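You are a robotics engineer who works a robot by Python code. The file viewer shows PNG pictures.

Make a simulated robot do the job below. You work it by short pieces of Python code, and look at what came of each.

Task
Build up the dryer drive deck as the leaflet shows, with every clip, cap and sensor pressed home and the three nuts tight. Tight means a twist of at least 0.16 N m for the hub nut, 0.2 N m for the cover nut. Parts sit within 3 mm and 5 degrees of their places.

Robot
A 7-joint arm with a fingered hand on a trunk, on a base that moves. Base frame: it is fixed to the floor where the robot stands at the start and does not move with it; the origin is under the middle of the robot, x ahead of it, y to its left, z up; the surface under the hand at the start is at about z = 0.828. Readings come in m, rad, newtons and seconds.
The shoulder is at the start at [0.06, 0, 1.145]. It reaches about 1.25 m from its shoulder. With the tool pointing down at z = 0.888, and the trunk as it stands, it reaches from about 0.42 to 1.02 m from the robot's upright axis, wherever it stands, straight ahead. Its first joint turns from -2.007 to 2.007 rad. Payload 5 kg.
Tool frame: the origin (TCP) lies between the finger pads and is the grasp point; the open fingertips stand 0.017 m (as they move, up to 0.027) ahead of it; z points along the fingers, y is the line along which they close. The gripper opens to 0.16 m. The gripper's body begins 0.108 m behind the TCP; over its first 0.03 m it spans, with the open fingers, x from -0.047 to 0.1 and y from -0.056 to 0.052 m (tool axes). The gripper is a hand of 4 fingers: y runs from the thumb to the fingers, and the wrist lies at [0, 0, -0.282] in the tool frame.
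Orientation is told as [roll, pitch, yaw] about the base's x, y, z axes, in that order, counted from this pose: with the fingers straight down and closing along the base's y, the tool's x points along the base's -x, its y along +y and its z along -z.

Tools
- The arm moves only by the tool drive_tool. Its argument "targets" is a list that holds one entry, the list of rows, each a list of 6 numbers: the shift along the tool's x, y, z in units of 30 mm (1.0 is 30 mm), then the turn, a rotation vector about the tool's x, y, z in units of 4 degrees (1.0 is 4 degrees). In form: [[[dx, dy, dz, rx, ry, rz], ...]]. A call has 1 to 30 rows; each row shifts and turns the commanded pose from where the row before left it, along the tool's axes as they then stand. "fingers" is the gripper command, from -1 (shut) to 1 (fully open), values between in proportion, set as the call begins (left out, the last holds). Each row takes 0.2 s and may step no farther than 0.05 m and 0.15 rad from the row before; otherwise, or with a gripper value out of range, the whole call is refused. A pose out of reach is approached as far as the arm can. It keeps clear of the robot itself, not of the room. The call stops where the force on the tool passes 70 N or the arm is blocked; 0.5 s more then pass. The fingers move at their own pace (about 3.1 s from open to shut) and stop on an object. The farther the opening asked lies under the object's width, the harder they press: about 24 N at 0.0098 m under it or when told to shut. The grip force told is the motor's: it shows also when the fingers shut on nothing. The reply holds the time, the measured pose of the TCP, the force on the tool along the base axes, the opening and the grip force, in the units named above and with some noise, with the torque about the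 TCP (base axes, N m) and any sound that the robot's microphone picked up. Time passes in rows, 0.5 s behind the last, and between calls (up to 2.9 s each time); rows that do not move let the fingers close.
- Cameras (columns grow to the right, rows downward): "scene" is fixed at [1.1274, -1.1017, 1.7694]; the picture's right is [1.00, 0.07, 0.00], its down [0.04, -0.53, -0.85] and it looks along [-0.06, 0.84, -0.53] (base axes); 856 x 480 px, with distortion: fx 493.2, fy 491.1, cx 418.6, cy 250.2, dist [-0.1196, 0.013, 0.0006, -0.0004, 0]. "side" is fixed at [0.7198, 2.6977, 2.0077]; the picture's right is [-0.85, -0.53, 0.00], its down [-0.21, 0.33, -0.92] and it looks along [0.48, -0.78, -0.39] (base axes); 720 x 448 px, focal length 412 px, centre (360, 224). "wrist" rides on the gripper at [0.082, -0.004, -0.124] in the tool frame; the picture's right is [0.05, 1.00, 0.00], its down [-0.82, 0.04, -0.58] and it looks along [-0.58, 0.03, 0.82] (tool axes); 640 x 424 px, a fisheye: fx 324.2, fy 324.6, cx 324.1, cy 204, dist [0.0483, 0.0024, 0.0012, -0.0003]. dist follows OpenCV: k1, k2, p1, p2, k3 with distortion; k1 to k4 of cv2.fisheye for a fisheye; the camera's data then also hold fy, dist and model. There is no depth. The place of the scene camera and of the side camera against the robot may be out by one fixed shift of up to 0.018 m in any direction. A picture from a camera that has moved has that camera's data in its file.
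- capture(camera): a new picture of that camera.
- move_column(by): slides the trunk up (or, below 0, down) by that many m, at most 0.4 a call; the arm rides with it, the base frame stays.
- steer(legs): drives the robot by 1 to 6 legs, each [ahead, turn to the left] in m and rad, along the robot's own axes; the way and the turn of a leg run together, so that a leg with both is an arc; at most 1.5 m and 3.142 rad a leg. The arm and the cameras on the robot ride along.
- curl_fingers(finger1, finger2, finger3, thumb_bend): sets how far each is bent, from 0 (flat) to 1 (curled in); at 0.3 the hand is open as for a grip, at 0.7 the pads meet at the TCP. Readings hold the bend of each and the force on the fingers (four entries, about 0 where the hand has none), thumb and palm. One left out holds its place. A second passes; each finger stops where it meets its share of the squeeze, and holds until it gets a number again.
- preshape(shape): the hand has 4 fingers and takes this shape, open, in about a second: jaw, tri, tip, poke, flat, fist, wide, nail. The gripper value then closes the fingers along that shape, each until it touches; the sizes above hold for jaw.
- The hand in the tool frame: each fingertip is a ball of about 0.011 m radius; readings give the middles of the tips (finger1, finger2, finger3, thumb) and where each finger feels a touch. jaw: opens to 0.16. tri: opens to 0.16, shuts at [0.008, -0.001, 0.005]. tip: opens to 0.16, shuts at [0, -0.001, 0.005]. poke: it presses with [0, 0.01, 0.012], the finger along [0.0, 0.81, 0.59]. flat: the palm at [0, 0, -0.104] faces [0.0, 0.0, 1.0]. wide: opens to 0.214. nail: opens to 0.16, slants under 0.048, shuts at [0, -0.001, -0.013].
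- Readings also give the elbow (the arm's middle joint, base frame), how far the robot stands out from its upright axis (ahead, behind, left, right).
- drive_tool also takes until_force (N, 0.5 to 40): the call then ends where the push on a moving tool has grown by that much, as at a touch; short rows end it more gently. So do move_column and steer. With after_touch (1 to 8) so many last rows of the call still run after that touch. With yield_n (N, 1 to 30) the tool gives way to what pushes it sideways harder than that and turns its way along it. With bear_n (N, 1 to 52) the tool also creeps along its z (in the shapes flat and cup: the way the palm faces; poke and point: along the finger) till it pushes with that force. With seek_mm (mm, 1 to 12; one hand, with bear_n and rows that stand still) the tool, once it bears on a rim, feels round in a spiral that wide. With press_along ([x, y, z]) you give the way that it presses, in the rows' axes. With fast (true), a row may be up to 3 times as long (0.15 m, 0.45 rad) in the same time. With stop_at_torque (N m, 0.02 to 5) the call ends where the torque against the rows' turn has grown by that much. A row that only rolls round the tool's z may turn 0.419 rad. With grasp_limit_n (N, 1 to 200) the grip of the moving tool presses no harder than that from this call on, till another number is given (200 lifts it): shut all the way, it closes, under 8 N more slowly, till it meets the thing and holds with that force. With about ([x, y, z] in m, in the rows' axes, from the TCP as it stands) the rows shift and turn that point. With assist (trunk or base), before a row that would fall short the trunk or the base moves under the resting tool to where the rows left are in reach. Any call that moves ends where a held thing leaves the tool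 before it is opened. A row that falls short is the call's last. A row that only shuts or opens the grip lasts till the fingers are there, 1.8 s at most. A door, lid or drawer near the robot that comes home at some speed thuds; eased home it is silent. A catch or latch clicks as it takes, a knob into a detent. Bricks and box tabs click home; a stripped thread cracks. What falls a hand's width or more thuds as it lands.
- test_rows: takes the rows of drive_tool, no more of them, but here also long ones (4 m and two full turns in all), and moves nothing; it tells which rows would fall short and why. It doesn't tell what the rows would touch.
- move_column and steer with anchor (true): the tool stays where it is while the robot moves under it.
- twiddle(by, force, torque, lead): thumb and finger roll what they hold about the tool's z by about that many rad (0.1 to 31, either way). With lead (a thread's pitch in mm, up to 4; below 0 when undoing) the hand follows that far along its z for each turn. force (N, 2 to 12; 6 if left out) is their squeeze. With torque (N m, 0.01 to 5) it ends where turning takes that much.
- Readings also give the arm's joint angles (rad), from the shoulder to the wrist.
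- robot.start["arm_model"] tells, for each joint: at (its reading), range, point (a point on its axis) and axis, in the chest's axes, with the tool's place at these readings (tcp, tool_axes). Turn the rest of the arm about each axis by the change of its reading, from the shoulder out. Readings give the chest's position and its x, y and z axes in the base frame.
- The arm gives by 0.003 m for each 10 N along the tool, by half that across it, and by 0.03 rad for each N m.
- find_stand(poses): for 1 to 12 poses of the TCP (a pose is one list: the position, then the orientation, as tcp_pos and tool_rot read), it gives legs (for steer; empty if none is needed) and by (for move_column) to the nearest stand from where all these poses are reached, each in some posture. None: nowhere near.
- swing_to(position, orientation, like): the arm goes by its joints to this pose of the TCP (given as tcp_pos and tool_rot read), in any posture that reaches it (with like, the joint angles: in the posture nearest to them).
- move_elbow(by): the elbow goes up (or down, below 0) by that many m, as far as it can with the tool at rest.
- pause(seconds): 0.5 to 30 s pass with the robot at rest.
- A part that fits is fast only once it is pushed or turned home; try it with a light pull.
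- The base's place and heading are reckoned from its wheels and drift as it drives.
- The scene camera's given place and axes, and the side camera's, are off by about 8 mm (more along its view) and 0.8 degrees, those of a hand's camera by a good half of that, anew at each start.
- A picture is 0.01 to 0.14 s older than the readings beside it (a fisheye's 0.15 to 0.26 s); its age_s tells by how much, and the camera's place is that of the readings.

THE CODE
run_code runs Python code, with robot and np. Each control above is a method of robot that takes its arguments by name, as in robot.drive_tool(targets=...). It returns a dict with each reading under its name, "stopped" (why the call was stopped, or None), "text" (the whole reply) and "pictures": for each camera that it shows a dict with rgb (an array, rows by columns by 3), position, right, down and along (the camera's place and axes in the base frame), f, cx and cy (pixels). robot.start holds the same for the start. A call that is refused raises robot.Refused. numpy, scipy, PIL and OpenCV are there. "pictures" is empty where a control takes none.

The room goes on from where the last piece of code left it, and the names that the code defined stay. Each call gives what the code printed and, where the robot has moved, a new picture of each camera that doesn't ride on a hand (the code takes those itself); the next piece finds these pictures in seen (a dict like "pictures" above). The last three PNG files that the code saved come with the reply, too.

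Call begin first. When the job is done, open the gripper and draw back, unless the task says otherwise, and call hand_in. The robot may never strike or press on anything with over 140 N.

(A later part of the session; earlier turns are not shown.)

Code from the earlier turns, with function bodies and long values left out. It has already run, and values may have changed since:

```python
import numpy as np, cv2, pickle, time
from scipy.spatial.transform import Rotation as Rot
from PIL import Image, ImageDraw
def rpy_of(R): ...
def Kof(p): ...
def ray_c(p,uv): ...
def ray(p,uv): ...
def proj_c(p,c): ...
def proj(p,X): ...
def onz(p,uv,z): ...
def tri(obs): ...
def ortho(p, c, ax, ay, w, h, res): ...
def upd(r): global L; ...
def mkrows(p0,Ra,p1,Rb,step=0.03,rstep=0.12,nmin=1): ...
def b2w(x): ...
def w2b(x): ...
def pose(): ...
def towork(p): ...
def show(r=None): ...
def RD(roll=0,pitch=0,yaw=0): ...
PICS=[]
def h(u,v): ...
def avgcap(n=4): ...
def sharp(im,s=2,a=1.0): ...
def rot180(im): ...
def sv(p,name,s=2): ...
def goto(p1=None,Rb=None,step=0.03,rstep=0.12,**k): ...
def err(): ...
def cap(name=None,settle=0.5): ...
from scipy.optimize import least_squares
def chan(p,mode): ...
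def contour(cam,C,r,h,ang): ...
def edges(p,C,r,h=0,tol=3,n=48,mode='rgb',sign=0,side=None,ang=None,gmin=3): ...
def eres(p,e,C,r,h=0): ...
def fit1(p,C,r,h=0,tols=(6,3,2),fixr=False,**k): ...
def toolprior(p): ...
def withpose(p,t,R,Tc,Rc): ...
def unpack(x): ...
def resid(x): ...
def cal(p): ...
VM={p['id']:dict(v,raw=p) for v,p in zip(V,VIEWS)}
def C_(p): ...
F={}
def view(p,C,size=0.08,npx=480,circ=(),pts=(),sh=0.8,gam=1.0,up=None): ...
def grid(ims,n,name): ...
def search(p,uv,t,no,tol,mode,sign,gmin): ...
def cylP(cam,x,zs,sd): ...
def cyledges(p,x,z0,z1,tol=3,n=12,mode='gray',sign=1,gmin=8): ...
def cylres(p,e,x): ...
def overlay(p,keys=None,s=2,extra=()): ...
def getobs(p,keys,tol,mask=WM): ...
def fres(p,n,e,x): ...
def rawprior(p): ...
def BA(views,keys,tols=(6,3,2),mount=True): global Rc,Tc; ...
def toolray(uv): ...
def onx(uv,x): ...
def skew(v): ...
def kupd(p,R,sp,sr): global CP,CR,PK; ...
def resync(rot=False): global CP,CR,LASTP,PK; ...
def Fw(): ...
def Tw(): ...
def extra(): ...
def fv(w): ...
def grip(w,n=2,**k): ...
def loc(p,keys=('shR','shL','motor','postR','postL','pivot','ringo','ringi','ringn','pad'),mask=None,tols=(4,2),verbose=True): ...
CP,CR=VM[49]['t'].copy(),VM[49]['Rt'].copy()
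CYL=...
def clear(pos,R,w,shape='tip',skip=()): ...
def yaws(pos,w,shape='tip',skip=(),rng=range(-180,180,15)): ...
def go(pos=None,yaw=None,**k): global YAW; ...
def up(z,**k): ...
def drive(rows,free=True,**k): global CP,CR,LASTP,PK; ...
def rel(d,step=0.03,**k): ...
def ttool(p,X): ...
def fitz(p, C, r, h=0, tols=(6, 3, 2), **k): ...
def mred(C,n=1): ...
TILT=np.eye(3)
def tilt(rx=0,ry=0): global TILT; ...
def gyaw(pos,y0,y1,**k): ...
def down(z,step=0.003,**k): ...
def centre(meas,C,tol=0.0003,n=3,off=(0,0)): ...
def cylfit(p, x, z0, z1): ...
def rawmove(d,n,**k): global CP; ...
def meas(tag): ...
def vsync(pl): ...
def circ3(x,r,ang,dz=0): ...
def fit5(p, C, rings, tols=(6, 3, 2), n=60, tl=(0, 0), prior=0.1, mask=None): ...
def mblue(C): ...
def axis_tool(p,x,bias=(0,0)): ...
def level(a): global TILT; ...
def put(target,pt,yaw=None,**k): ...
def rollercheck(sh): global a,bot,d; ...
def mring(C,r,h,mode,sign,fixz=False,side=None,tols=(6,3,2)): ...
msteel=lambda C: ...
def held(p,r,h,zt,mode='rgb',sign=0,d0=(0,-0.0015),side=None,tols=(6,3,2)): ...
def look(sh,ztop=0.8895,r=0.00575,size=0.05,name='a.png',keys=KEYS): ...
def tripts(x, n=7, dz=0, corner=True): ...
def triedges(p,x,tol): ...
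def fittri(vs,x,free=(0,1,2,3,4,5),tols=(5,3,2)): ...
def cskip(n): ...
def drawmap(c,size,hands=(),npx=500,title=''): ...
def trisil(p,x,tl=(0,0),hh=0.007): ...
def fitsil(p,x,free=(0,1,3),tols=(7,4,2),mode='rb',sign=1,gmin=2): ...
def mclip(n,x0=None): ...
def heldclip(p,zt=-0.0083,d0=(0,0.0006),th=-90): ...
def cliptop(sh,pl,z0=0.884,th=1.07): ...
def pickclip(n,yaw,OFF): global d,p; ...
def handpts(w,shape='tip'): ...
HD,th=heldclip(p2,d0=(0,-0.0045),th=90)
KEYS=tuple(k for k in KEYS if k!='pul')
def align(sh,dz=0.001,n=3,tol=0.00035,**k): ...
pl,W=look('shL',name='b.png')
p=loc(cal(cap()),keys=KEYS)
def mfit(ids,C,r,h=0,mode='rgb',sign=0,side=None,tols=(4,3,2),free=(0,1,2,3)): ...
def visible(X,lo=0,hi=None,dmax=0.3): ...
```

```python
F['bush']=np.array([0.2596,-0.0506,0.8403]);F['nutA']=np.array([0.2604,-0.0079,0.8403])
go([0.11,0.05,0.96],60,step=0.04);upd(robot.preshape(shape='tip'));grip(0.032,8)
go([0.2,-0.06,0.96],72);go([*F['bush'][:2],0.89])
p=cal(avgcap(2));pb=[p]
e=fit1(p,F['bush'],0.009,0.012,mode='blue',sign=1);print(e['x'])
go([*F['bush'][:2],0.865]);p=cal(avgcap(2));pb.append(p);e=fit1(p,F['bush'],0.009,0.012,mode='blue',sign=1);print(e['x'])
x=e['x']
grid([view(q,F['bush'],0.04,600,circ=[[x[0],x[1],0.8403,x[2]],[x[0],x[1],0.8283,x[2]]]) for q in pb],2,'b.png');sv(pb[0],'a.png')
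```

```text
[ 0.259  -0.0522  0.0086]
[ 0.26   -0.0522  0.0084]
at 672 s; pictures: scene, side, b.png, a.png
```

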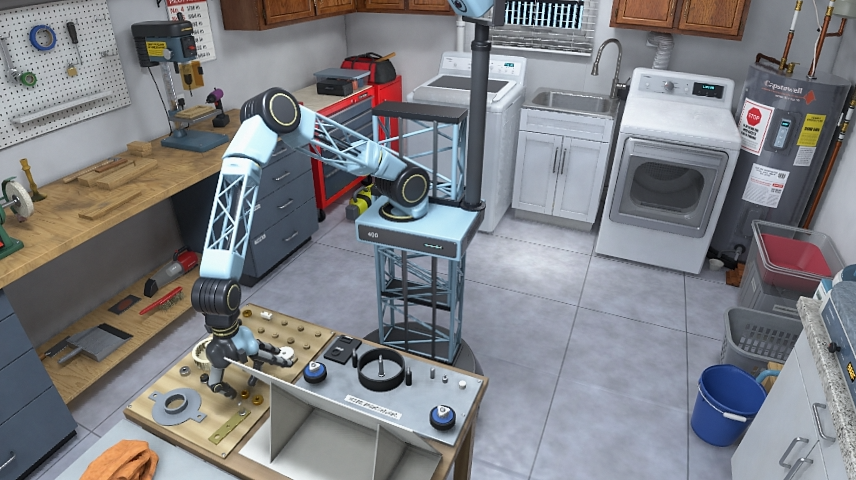

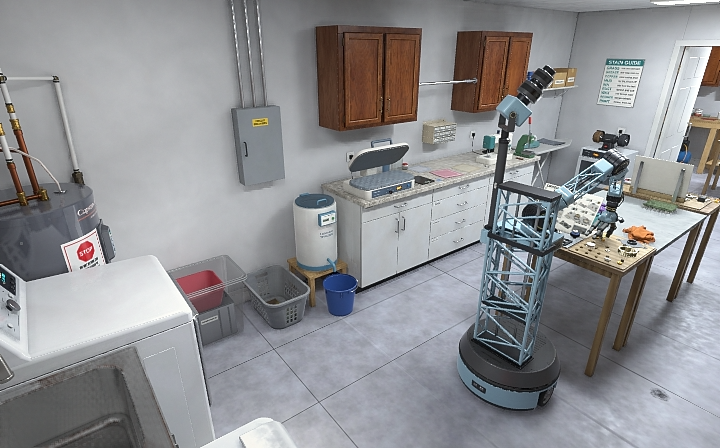

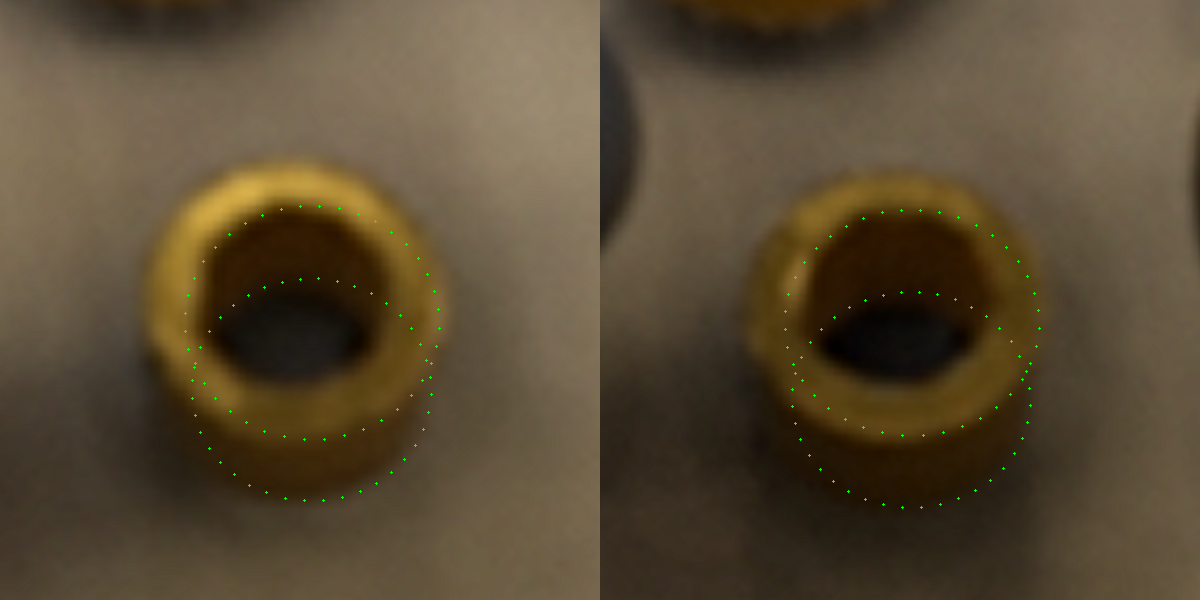

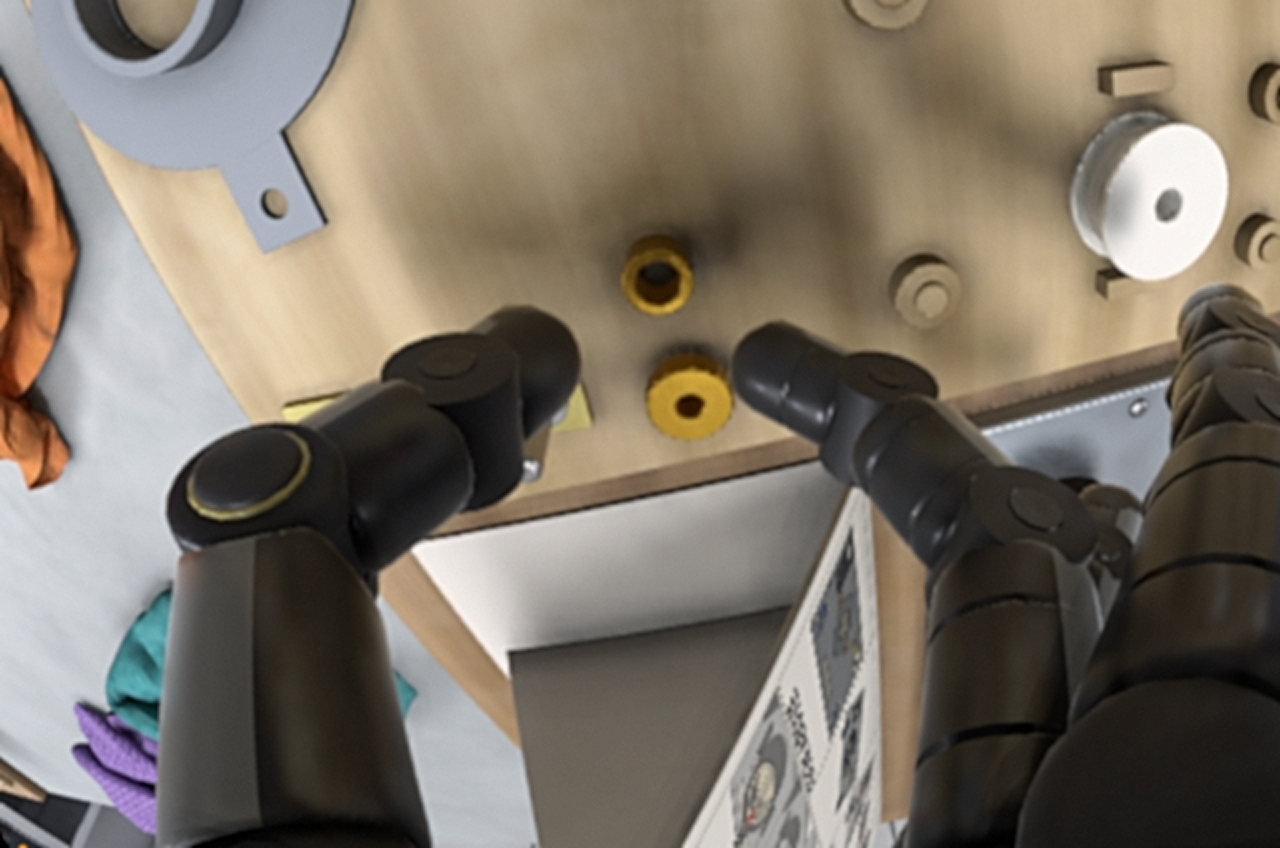

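```python
_chan=chan
def chan(p,mode):
    if mode=='sat':
        if 'ch_sat' not in p:
            f=p['rgb'].astype(np.float32);p['ch_sat']=(200*(f[...,0]-f[...,2])/(f[...,0]+f[...,2]+20))[...,None]
        return p['ch_sat']
    return _chan(p,mode)
mbush=lambda C:mring(C,0.0098,0.012,'sat',-1,fixz=True,tols=(4,3,2))
p,d=centre(mbush,F['bush'],tol=0.0005,off=(0,-0.0005),n=2)
r=down(0.851,0.003,until_force=2);assert not r['stopped']
p,d=centre(mbush,F['bush'],tol=0.0004,off=(0,-0.0005),n=3)
down(0.842,0.001,until_force=2.5);show();extra()
p,d=mbush(F['bush']);x=p['fit']
r=drive([[0]*6]*8,fingers=-1,grasp_limit_n=3,free=False);show();extra()
p0,d=mbush(F['bush'])
rel([0,0,0.008],step=0.002,free=False);show();extra()
upd(robot.pause(seconds=3));extra();p2=cal(cap())
HD=held(p2,0.0098,0.012,d[2],'sat',-1,d0=d[:2],tols=(3,2))
grid([view(p,F['bush'],0.04,500,gam=0.7,circ=[[*x,0.0098]])]+[view(q,q['t']+q['Rt']@HD,0.04,500,gam=0.7,circ=[[*(q['t']+q['Rt']@HD),0.0098]]) for q in(p0,p2)],3,'b.png')
```

```text
r 9.78 in tool [-0.48  1.36 24.46] world [ 0.259  -0.0505  0.8403] 0.24 48
r 9.72 in tool [-0.6  -0.7  24.86] world [ 0.2592 -0.0501  0.8403] 0.27 48
r 10.05 in tool [ 0.58 -2.56 10.78] world [ 0.2599 -0.0513  0.8403] 0.28 47
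r 9.97 in tool [-0.31 -0.18 10.55] world [ 0.2599 -0.0506  0.8403] 0.3 48
r 9.99 in tool [-0.89 -0.81 10.31] world [ 0.2598 -0.0504  0.8403] 0.35 48
STOP stopped in row 7: the force on the tool changed by as much as was asked; the commanded pose now lies on the row's line, as far along as the tool got
t 679.9 pos [ 0.2584 -0.0495  0.845 ] rpy [-0.2  0.2 72.1] F [-0.4  1.   1.9] T [-0.01 -0.04  0.  ] w 0.0317 g 0.0 stop stopped in row 7: the force on the tool changed by as much as was asked; the commanded pose now lies on the row's line, as far along as the tool got
    finger forces: [0.1, 0.0, 0.0, 0.0, 2.0, 0.1] | fingertips: [[0.03, 0.1245, -0.0155], [-0.0005, 0.0269, 0.0054], [-0.0299, 0.1222, -0.0127], [0.0003, -0.0285, 0.0038]] | touch: [-, -, -, [-0.0009, -0.0318, 0.019]] | stopped in row 7: the force on the tool changed by as much as was asked; the commanded pose now lies on the row's line, as far along as the tool got
r 9.83 in tool [2.3  0.04 5.06] world [ 0.2589 -0.052   0.8403] 0.29 48
t 683.0 pos [ 0.258  -0.05    0.8451] rpy [-0.3  0.1 72.1] F [ 1.  -0.4  3.9] T [-0.06 -0.12 -0.03] w 0.0145 g 2.9 stop None
    finger forces: [0.0, 3.1, 0.1, 0.0, 6.5, 0.0] | fingertips: [[0.0295, 0.1107, -0.0045], [0.0, 0.0189, 0.0072], [-0.0305, 0.112, -0.0031], [0.0003, -0.0204, 0.0039]] | touch: [-, [0.0015, 0.0109, 0.0074], -, [-0.0004, -0.0157, 0.0113]]
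r 9.86 in tool [2.   1.17 5.62] world [ 0.2576 -0.0515  0.8403] 0.31 48
t 684.9 pos [ 0.259  -0.0497  0.853 ] rpy [-0.1  0.1 72.1] F [ 0.1 -0.1 -0.4] T [-0.01 -0.03 -0.02] w 0.0143 g 2.9 stop None
    finger forces: [0.0, 3.2, 0.0, 0.0, 3.3, 0.0] | fingertips: [[0.0295, 0.1107, -0.0045], [0.0, 0.0189, 0.0072], [-0.0305, 0.112, -0.0031], [0.0003, -0.0204, 0.0039]] | touch: [-, [0.002, 0.0115, 0.0073], -, [0.0003, -0.0084, 0.0058]]
    finger forces: [0.1, 3.2, 0.1, 0.1, 3.3, 0.0] | fingertips: [[0.0295, 0.1107, -0.0045], [0.0, 0.0189, 0.0072], [-0.0305, 0.112, -0.0031], [0.0003, -0.0204, 0.0039]] | touch: [-, [0.0014, 0.0118, 0.0067], -, [-0.0003, -0.0091, 0.0055]]
held r 9.76 [2.13 1.13 5.62] 0.67 48
at 688 s; pictures: scene, side, b.png
```

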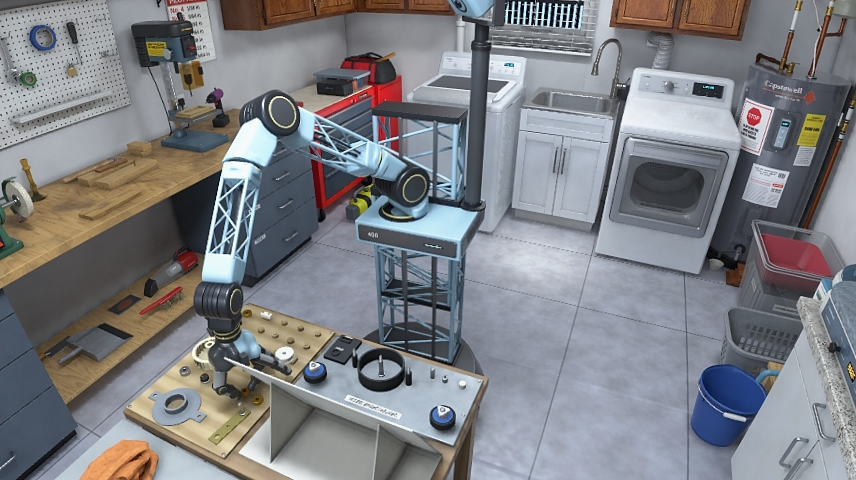

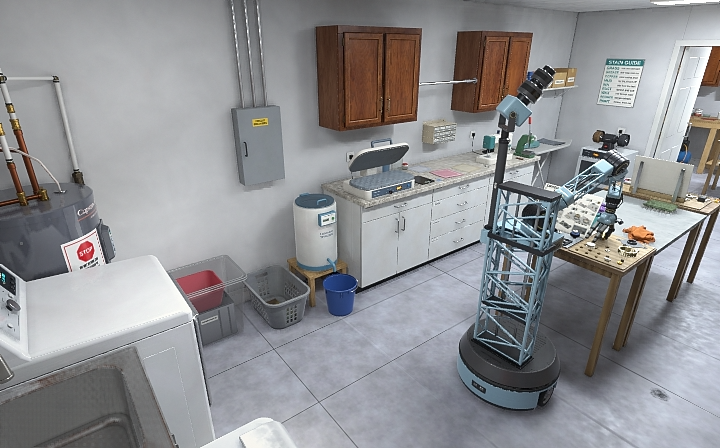

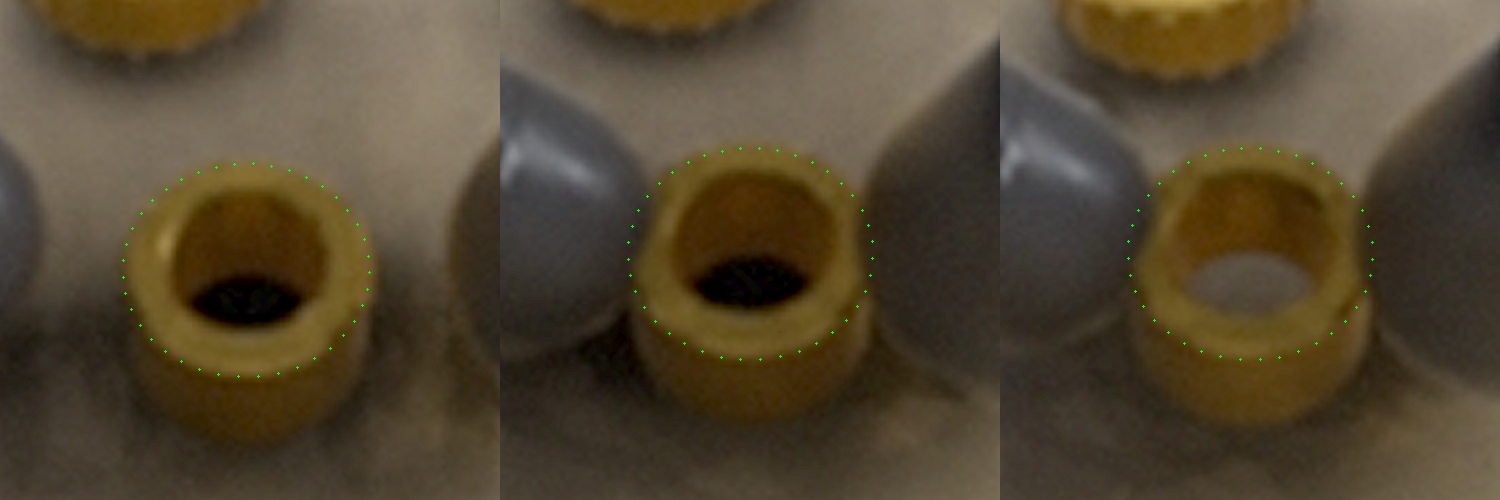

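```python
CYL.pop('bush')
up(0.93,step=0.015);go([0.12,-0.05,0.935],80,step=0.02)
put([*F['pivot'][:2],0.93],HD,88,step=0.025);put([*F['pivot'][:2],0.883],HD,step=0.01)
F['pivot'][2]=0.862
KEYS=('postR','postL','motor','ringo','ringi','ringn','pad','rolR','rolL')
p=cal(cap());HD=held(p,0.0098,0.012,HD[2],'sat',-1,d0=HD[:2],tols=(3,2))
pl,W=align('pivot',ztop=0.862,keys=KEYS);extra();sv(pl,'b.png')
```

```text
held r 9.65 [1.93 1.17 5.62] 0.4 48
loc [ 0.39  0.01  0.18 -0.08 -0.08  1.28] [('postL', 24), ('pad', 13), ('rolL', 13)]
part-post [-0.09  1.2  21.46] in tool [ 3.18  1.06 27.08] tool-CP [0.31 0.23 0.32]
loc [0.24 0.02 0.06 0.08 0.83 0.96] [('postL', 24), ('pad', 13), ('rolL', 11)]
part-post [-0.5  -0.   19.94] in tool [ 1.96  0.66 25.55] tool-CP [-0.08 -0.03 -0.  ]
loc [0.64 0.48 0.3  0.33 0.48 0.85] [('postL', 24), ('pad', 13), ('rolL', 11)]
part-post [ 0.43  0.54 19.8 ] in tool [ 2.53  1.58 25.42] tool-CP [0.43 0.51 0.86]
    finger forces: [0.0, 3.0, 0.0, 0.1, 3.1, 0.0] | fingertips: [[0.0295, 0.1107, -0.0045], [0.0, 0.0189, 0.0072], [-0.0305, 0.112, -0.0031], [0.0001, -0.0186, 0.0037]] | touch: [-, [0.0019, 0.0109, 0.007], -, [-0.0001, -0.0085, 0.0046]]
at 700 s; pictures: scene, side, a.png, b.png
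```

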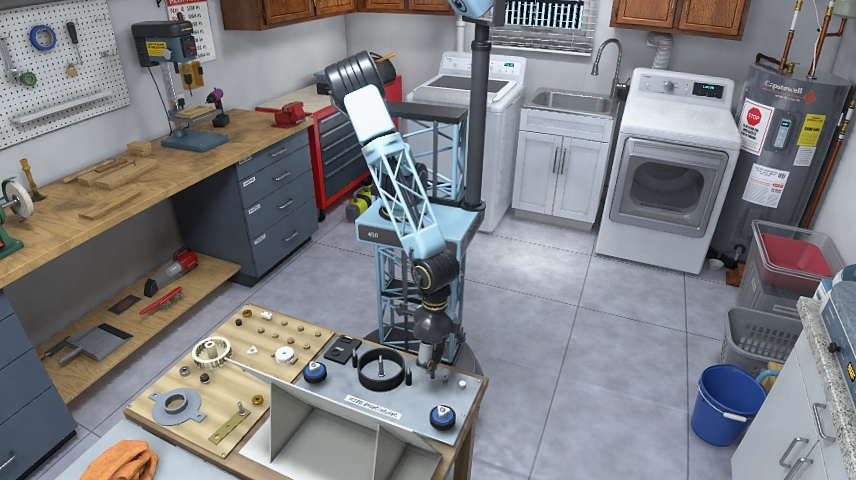

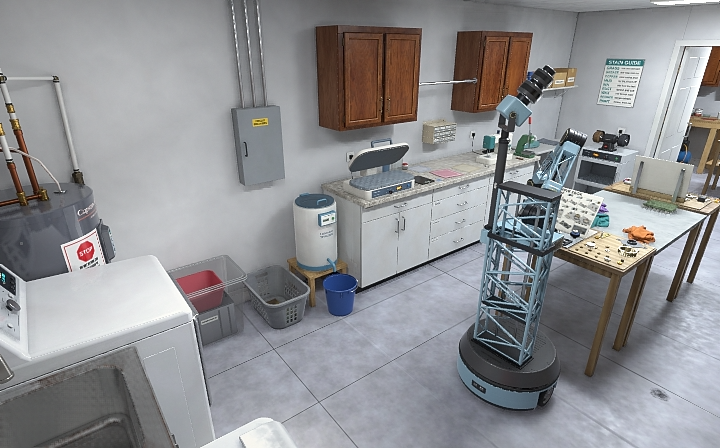

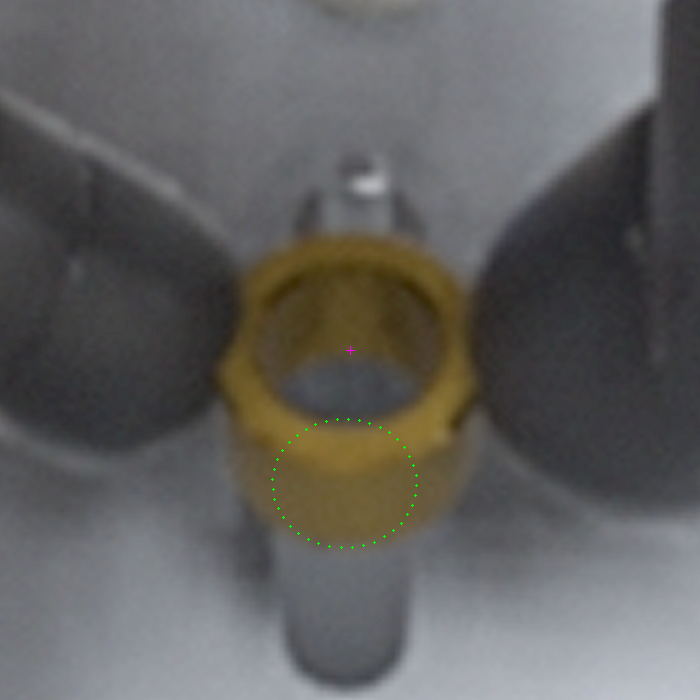

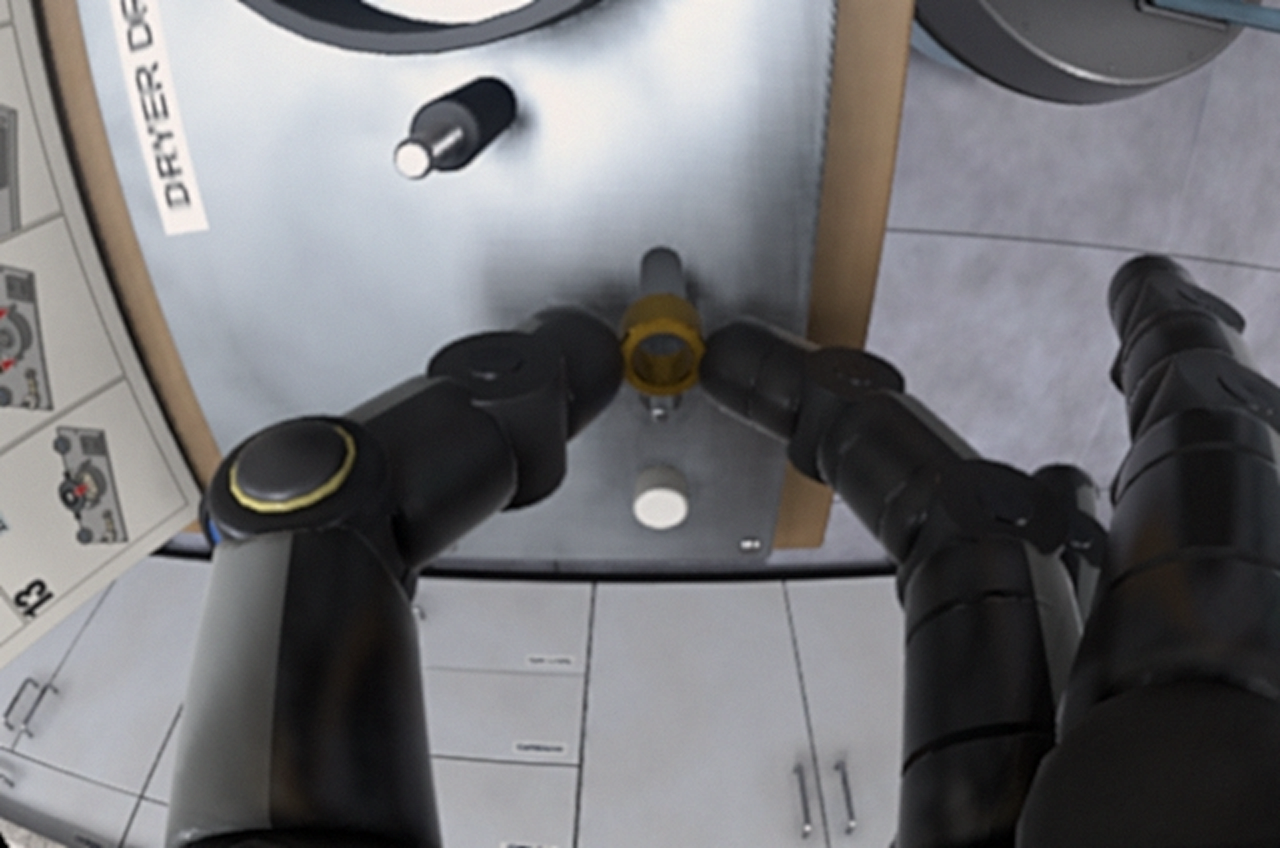

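```python
rel((F['pivot']-W)*[1,1,0]*0.7-[0,0,0.002])
r=down(0.851,0.0015,until_force=2.5);show();extra()
pl,W=look('pivot',ztop=0.862,keys=KEYS)
```

```text
STOP stopped in row 23: the force on the tool changed by as much as was asked; the commanded pose now lies on the row's line, as far along as the tool got
t 705.8 pos [-0.0002  0.3493  0.8512] rpy [-0.2 -0.1 88.1] F [-0.6  0.2  0.7] T [-0.01 -0.03 -0.01] w 0.0143 g 3.1 stop stopped in row 23: the force on the tool changed by as much as was asked; the commanded pose now lies on the row's line, as far along as the tool got
    finger forces: [0.0, 3.5, 0.0, 0.1, 4.2, 0.1] | fingertips: [[0.0295, 0.1107, -0.0045], [-0.0008, 0.019, 0.0063], [-0.0305, 0.112, -0.0031], [0.0001, -0.0186, 0.0037]] | touch: [-, [0.0006, 0.0105, 0.0063], -, [0.0, -0.0111, 0.008]] | stopped in row 23: the force on the tool changed by as much as was asked; the commanded pose now lies on the row's line, as far along as the tool got
loc [ 0.7   0.61 -0.17 -0.04  0.96  0.35] [('postL', 24), ('ringo', 8), ('pad', 13), ('rolL', 18)]
part-post [  0.67  -0.08 -16.58] in tool [  1.84   1.85 -10.96] tool-CP [ 1.14  0.01 -0.16]
at 706 s; pictures: scene, side, a.png
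```

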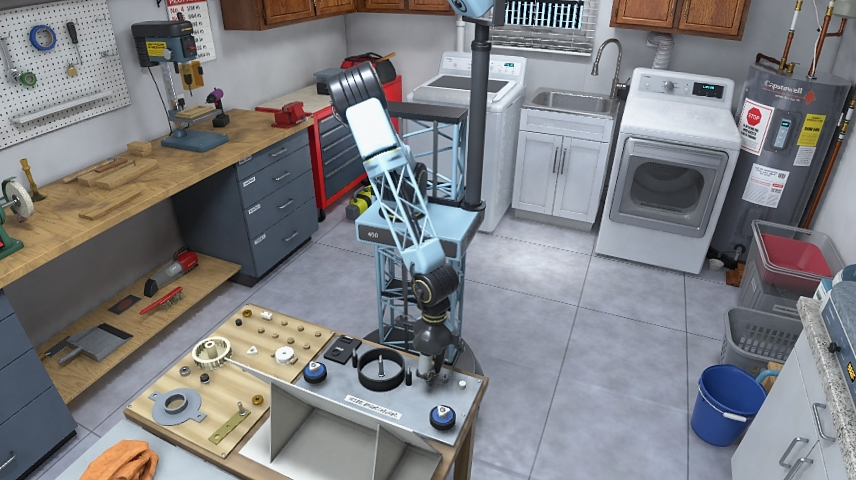

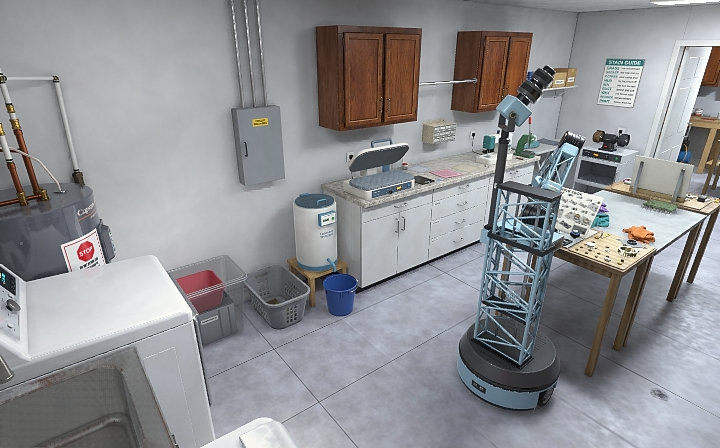

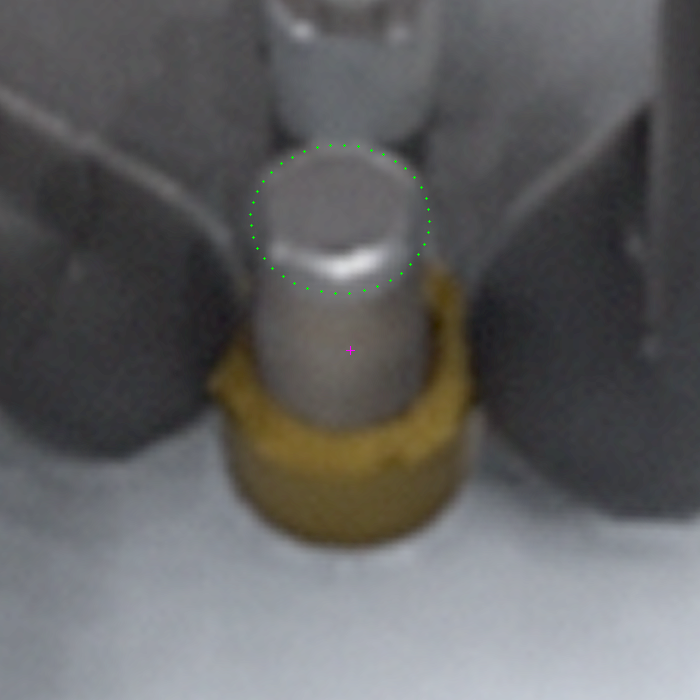

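```python
grip(0.034,4);up(0.9,step=0.02)
pv=[loc(cal(avgcap(2)),keys=KEYS)];vsync(pv[0])
for pos,yaw in(([0.02,0.39,0.895],30),([0.015,0.38,0.895],0),([0.0,0.37,0.9],-50)):
    go(pos,yaw);q=loc(cal(avgcap(2)),keys=KEYS);vsync(q);pv.append(q)
F['pin']=np.array([-0.0022,0.3841,0.853])
grid([view(q,[-0.002,0.367,0.848],0.07,600,gam=0.8,circ=[[*F['pin'][:2],0.853,0.0028],[*F['pin'][:2],0.8445,0.007],[*F['pivot'][:2],0.862,0.0058],[*F['pivot'][:2],0.8445,0.01]]) for q in pv],2,'a.png')
```

```text
loc [-0.13  0.55  0.24  0.28  0.09  1.  ] [('postL', 24), ('pad', 13)]
loc [ 0.5   0.64 -0.32 -2.31  1.04 -0.11] [('postL', 24), ('motor', 24), ('ringo', 10), ('ringi', 20), ('ringn', 9), ('pad', 12), ('rolL', 40)]
loc [ 0.43  0.39 -0.81  0.01  0.46 -1.89] [('motor', 24), ('ringo', 14), ('ringi', 13), ('ringn', 13), ('pad', 13), ('rolR', 24), ('rolL', 40)]
loc [ 0.39  0.45 -0.68 -1.41 -0.02 -0.92] [('postL', 12), ('motor', 20), ('ringo', 17), ('ringi', 18), ('ringn', 12), ('pad', 14), ('rolR', 39), ('rolL', 32)]
at 717 s; pictures: scene, side, a.png
```

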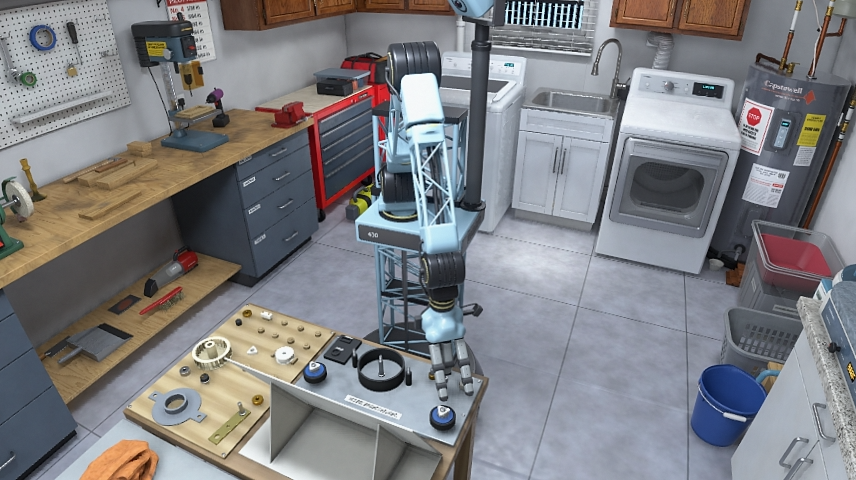

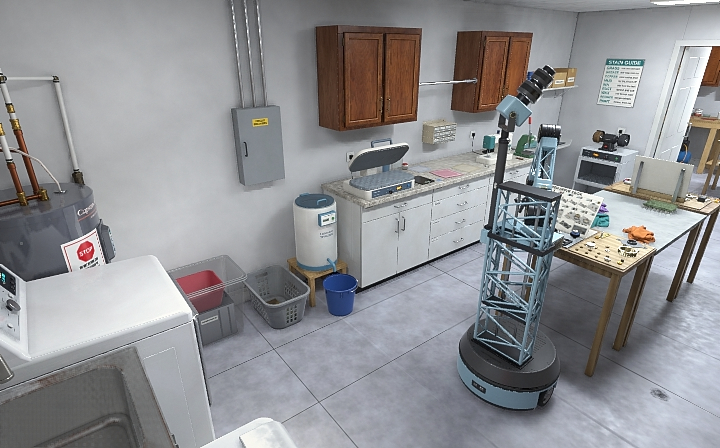

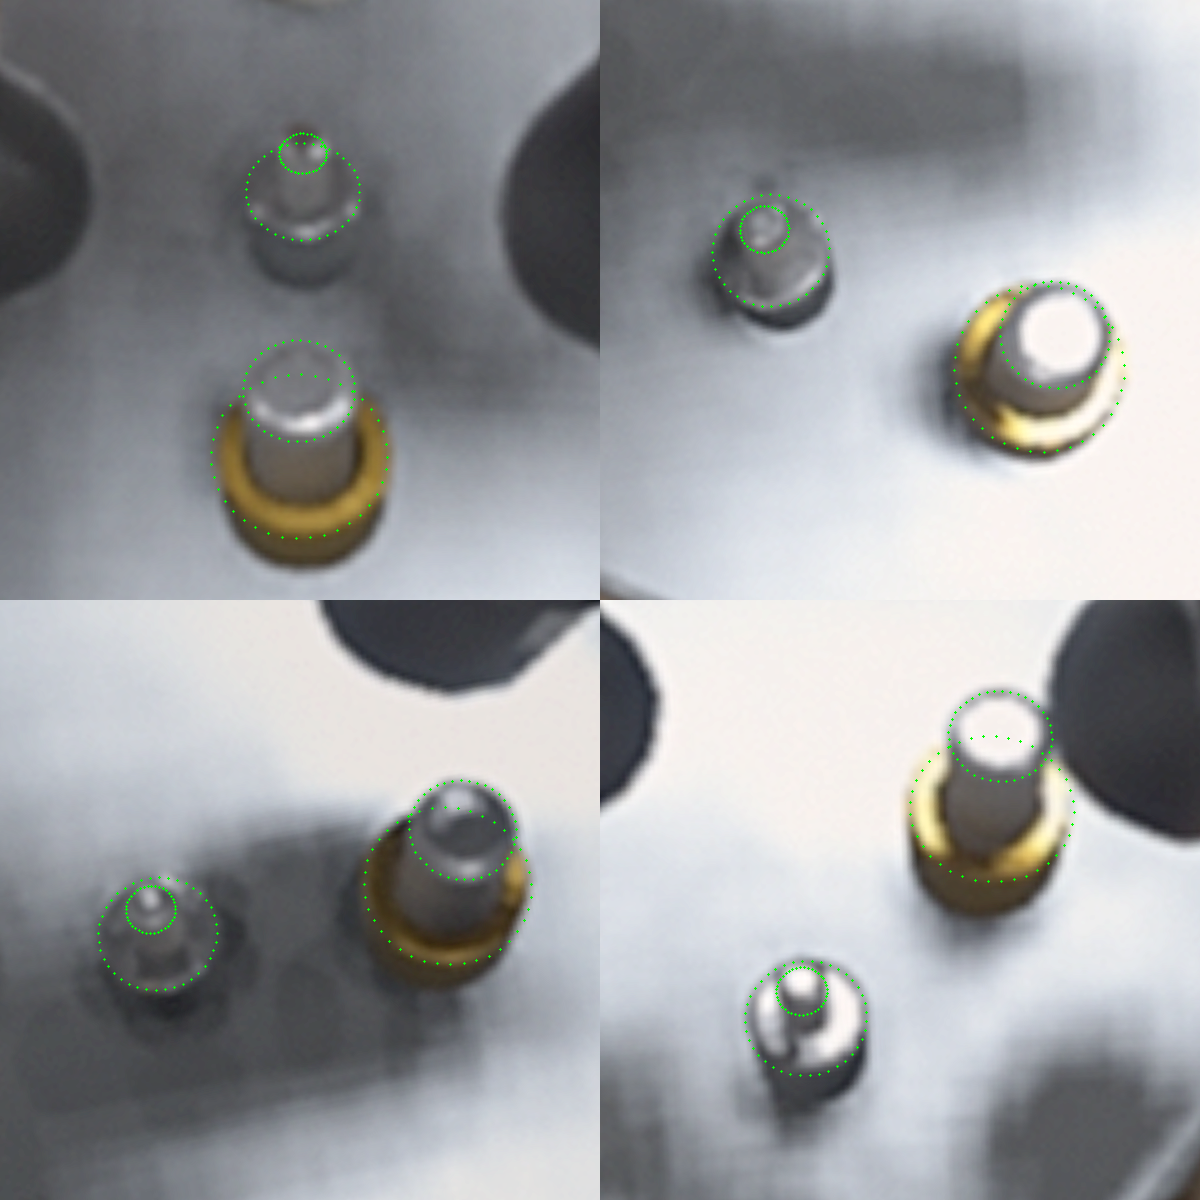

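```python
up(0.95);go([0.1,0.1,0.96],20,step=0.04);go([0.12,-0.08,0.96],85.3,step=0.04)
tilt(0,-10);print(rpy_of(RD(0,0,0)@TILT))
ST=np.array([0.3075,-0.0176,0.855])
print(clear(ST-RD(0,0,85.3)@TILT@[0,0,0.005],RD(0,0,85.3)@TILT,0.024,'tip',skip=['armstud']))
print('wrist offset',RD(0,0,85.3)@TILT@[0,0,-0.282])
go([0.25,-0.07,0.93]);grip(0.026,3);go([0.33,-0.06,0.92]);pa=[cal(avgcap(2))]
go([0.3075,-0.02,0.90]);pa.append(cal(avgcap(2)));sv(pa[0],'a.png');sv(pa[1],'b.png')
```

```text
big err [-3.6231 -3.6898  3.5   ]
[ 0.     -0.1745  0.    ]
(np.float64(0.007056065266179863), 'nutA')
wrist offset [-0.004  -0.0488  0.2777]
at 728 s; pictures: scene, side, a.png, b.png
```

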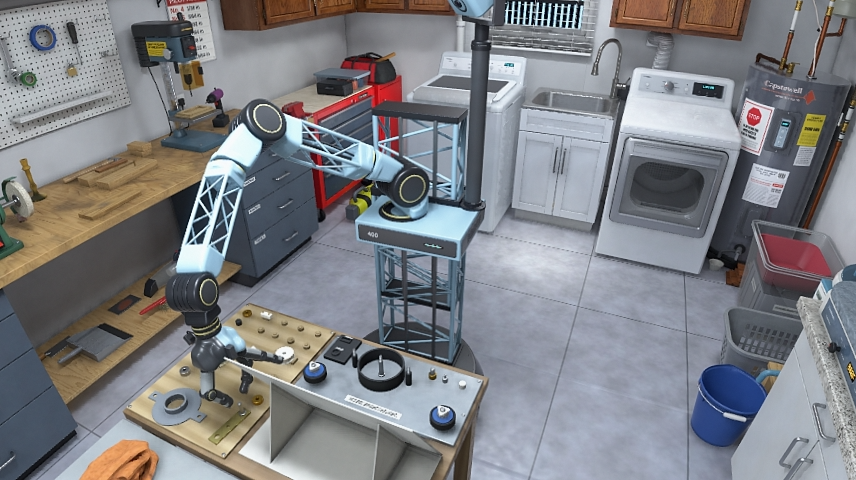

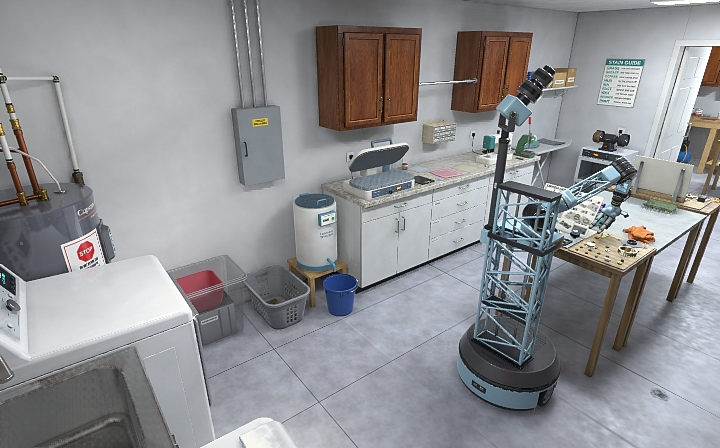

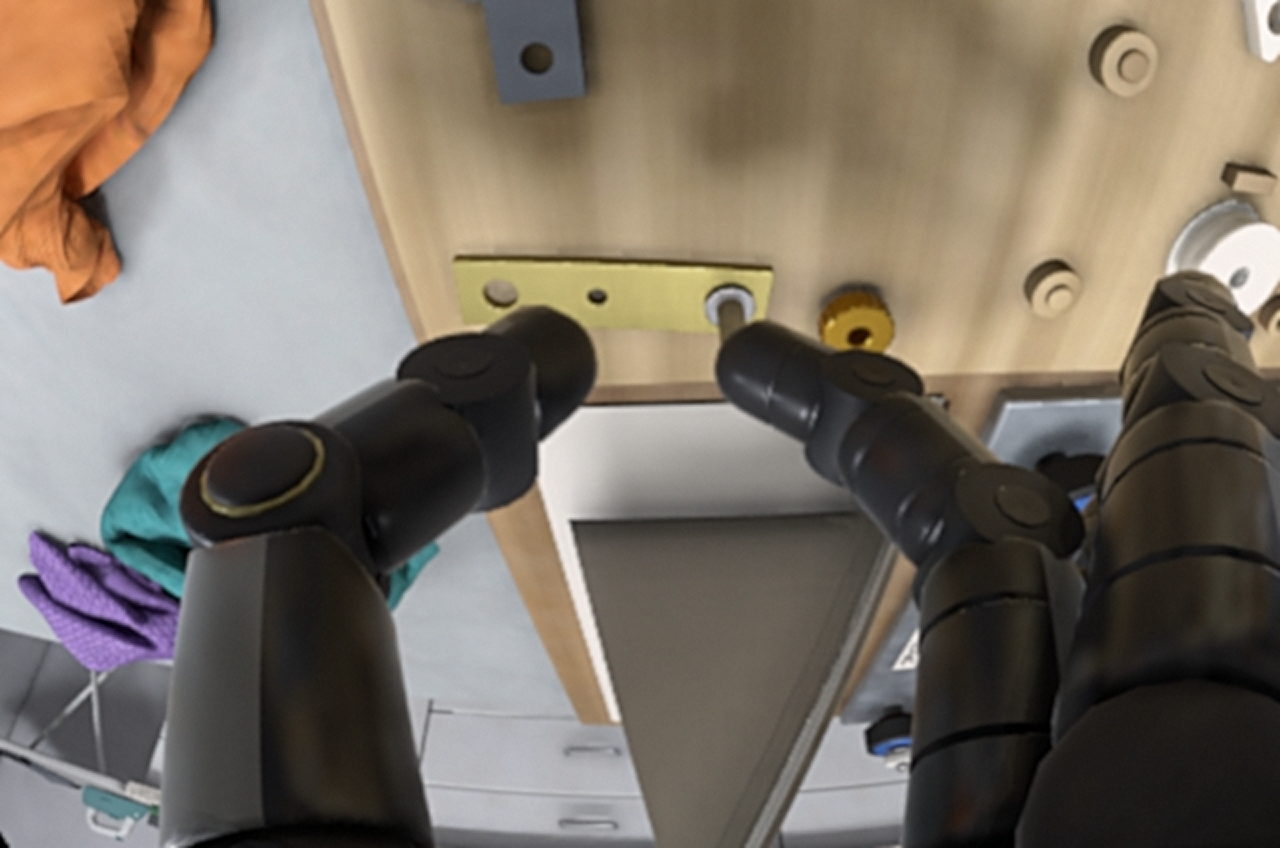

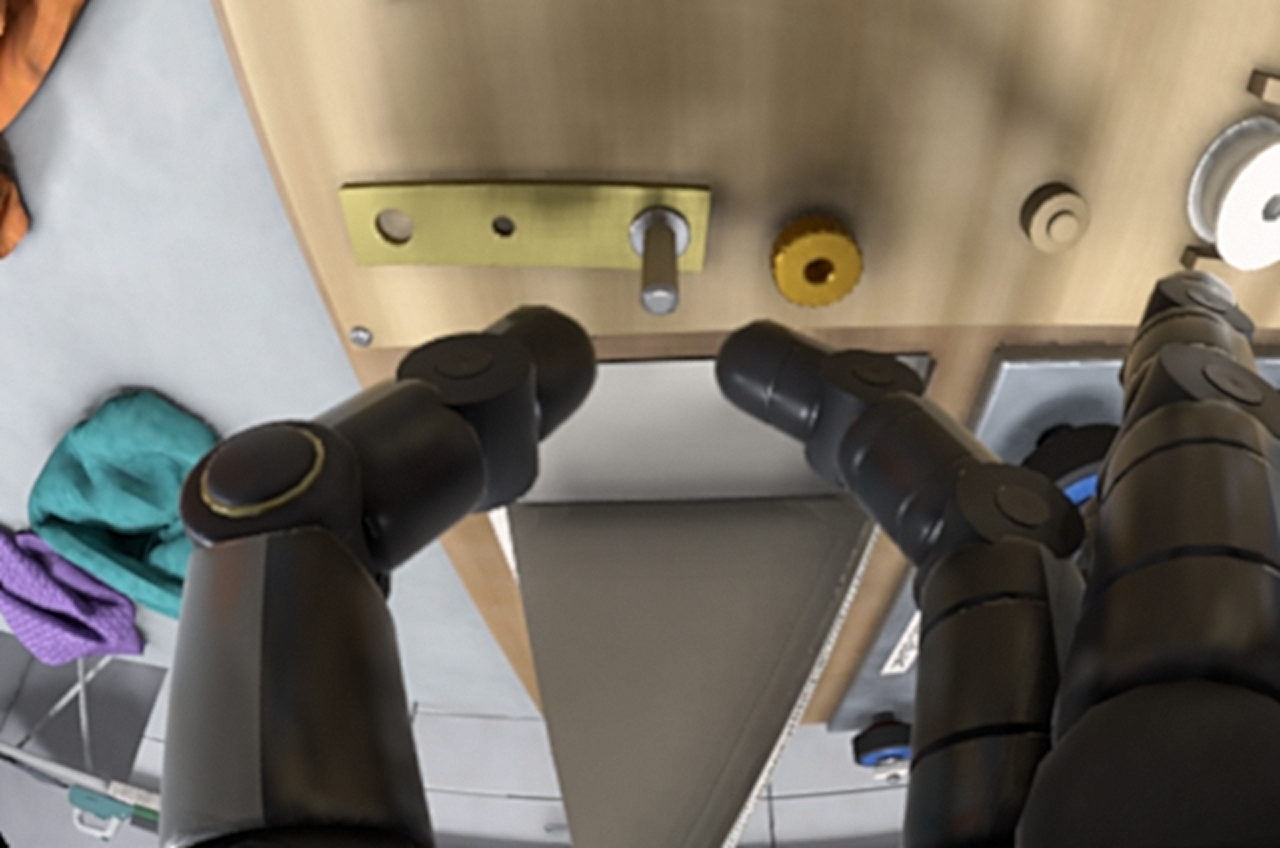

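```python
for q in pa: print(q['t'],q['CP'],q['raw']['tcp'])
def mfitgen(vs,model,x,free,tols=(5,3,2),mode='rgb',gmin=3,prior=None,scale=None):
    # model(x,cam)->P,T ; edges searched across T
    x=np.array(x,float);free=list(free);x0=x.copy()
    for tol in tols:
        ob=[]
        for p in vs:
            P,T=model(x,p['position']);uv=proj(p,P);t=proj(p,P+1e-4*T)-uv;t/=np.linalg.norm(t,axis=1)[:,None]
            no=np.c_[t[:,1],-t[:,0]];pts,ok,g=search(p,uv,t,no,tol,mode,0,gmin)
            if 'mask' in p: ij=np.clip(pts.round().astype(int),0,[639,423]);ok&=p['mask'][ij[:,1],ij[:,0]]==0
            ob.append((p,pts,no,ok))
        def f(y):
            z=x.copy();z[free]=y;r=[((proj(p,model(z,p['position'])[0])-pts)*no).sum(1)[ok] for p,pts,no,ok in ob]
            if prior is not None: r.append(0.3*(z-x0)[free]/np.array(prior)[free])
            return np.concatenate(r)
        s=least_squares(f,x[free],loss='cauchy',f_scale=0.4,x_scale=1e-3 if scale is None else np.array(scale)[free]);x[free]=s.x
    return x,np.median(abs(s.fun)),len(s.fun)
def armR(x): return Rot.from_euler('ZYX',[x[3],x[4],x[5]]).as_matrix()
def armmodel(x,cam):
    # x: pos(3), yaw,pitch,roll, u0,u1,hw,u_small,u_big,r_small,r_big,r_stud,h_stud
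    R=armR(x);c=(cam-x[:3])@R;P=[];T=[];th=0.003
    for s in(-1,1):
        for u in np.linspace(x[6]+.003,x[7]-.003,22): P.append([u,s*x[8],0]);T.append([1,0,0])
    for u in(x[6],x[7]):
        for v in np.linspace(-.8,.8,6): P.append([u,v*x[8],0]);T.append([0,1,0])
    for u,r,n in((x[9],x[11],12),(x[10],x[12],20)):
        for a in np.arange(n)*2*np.pi/n: P.append([u+r*np.cos(a),r*np.sin(a),0]);T.append([-np.sin(a),np.cos(a),0])
    d=c[:2]/np.linalg.norm(c[:2])
    for s in(-1,1):
        for z in np.linspace(.008,x[14]-.002,8): P.append([-s*d[1]*x[13],s*d[0]*x[13],z]);T.append([0,0,1])
    return np.array(P)@R.T+x[:3],np.array(T,float)@R.T
AX=np.array([0.3075,-0.0176,0.8315,np.radians(-4.7),0,0,-0.014,0.097,0.014,0.047,0.082,0.0032,0.0063,0.0045,0.036])
vs=[VM[9],VM[10],VM[20],pa[1]]
for v in vs:
    x,m,k=mfitgen([v],armmodel,AX,[0,1,3]);print(x[:4],m,k)
AX,m,k=mfitgen(vs,armmodel,AX,[0,1,2,3,6,7,8,9,10,11,12,13]);print(AX,np.degrees(AX[3]),m,k)
x,m,k=mfitgen([pa[1]],armmodel,AX,[0,1,3])
Image.fromarray(view(pa[1],x[:3]+[0.04,0,0.01],0.13,1000,pts=armmodel(x,pa[1]['position'])[0])[250:750]).save('a.png')
```

```text
[ 0.3315 -0.0599  0.9195] [ 0.3308 -0.0598  0.9196] [ 0.3321 -0.0594  0.919 ]
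[ 0.3077 -0.0204  0.9004] [ 0.3074 -0.0199  0.9006] [ 0.3085 -0.0211  0.9002]
[ 0.3077 -0.0173  0.8315 -0.0823] 0.1936462275986382 102
[ 0.3085 -0.0172  0.8315 -0.0874] 0.28635290865270835 100
[ 0.3089 -0.0173  0.8315 -0.0836] 0.23449838015670074 103
[ 0.3073 -0.0175  0.8315 -0.081 ] 0.315194081675911 102
[ 0.3073 -0.0179  0.8324 -0.0821  0.      0.     -0.0137  0.098   0.0138  0.0471  0.082   0.0032  0.0064  0.0048  0.036 ] -4.701939323749141 0.23760067960910686 410
at 728 s; pictures: a.png
```

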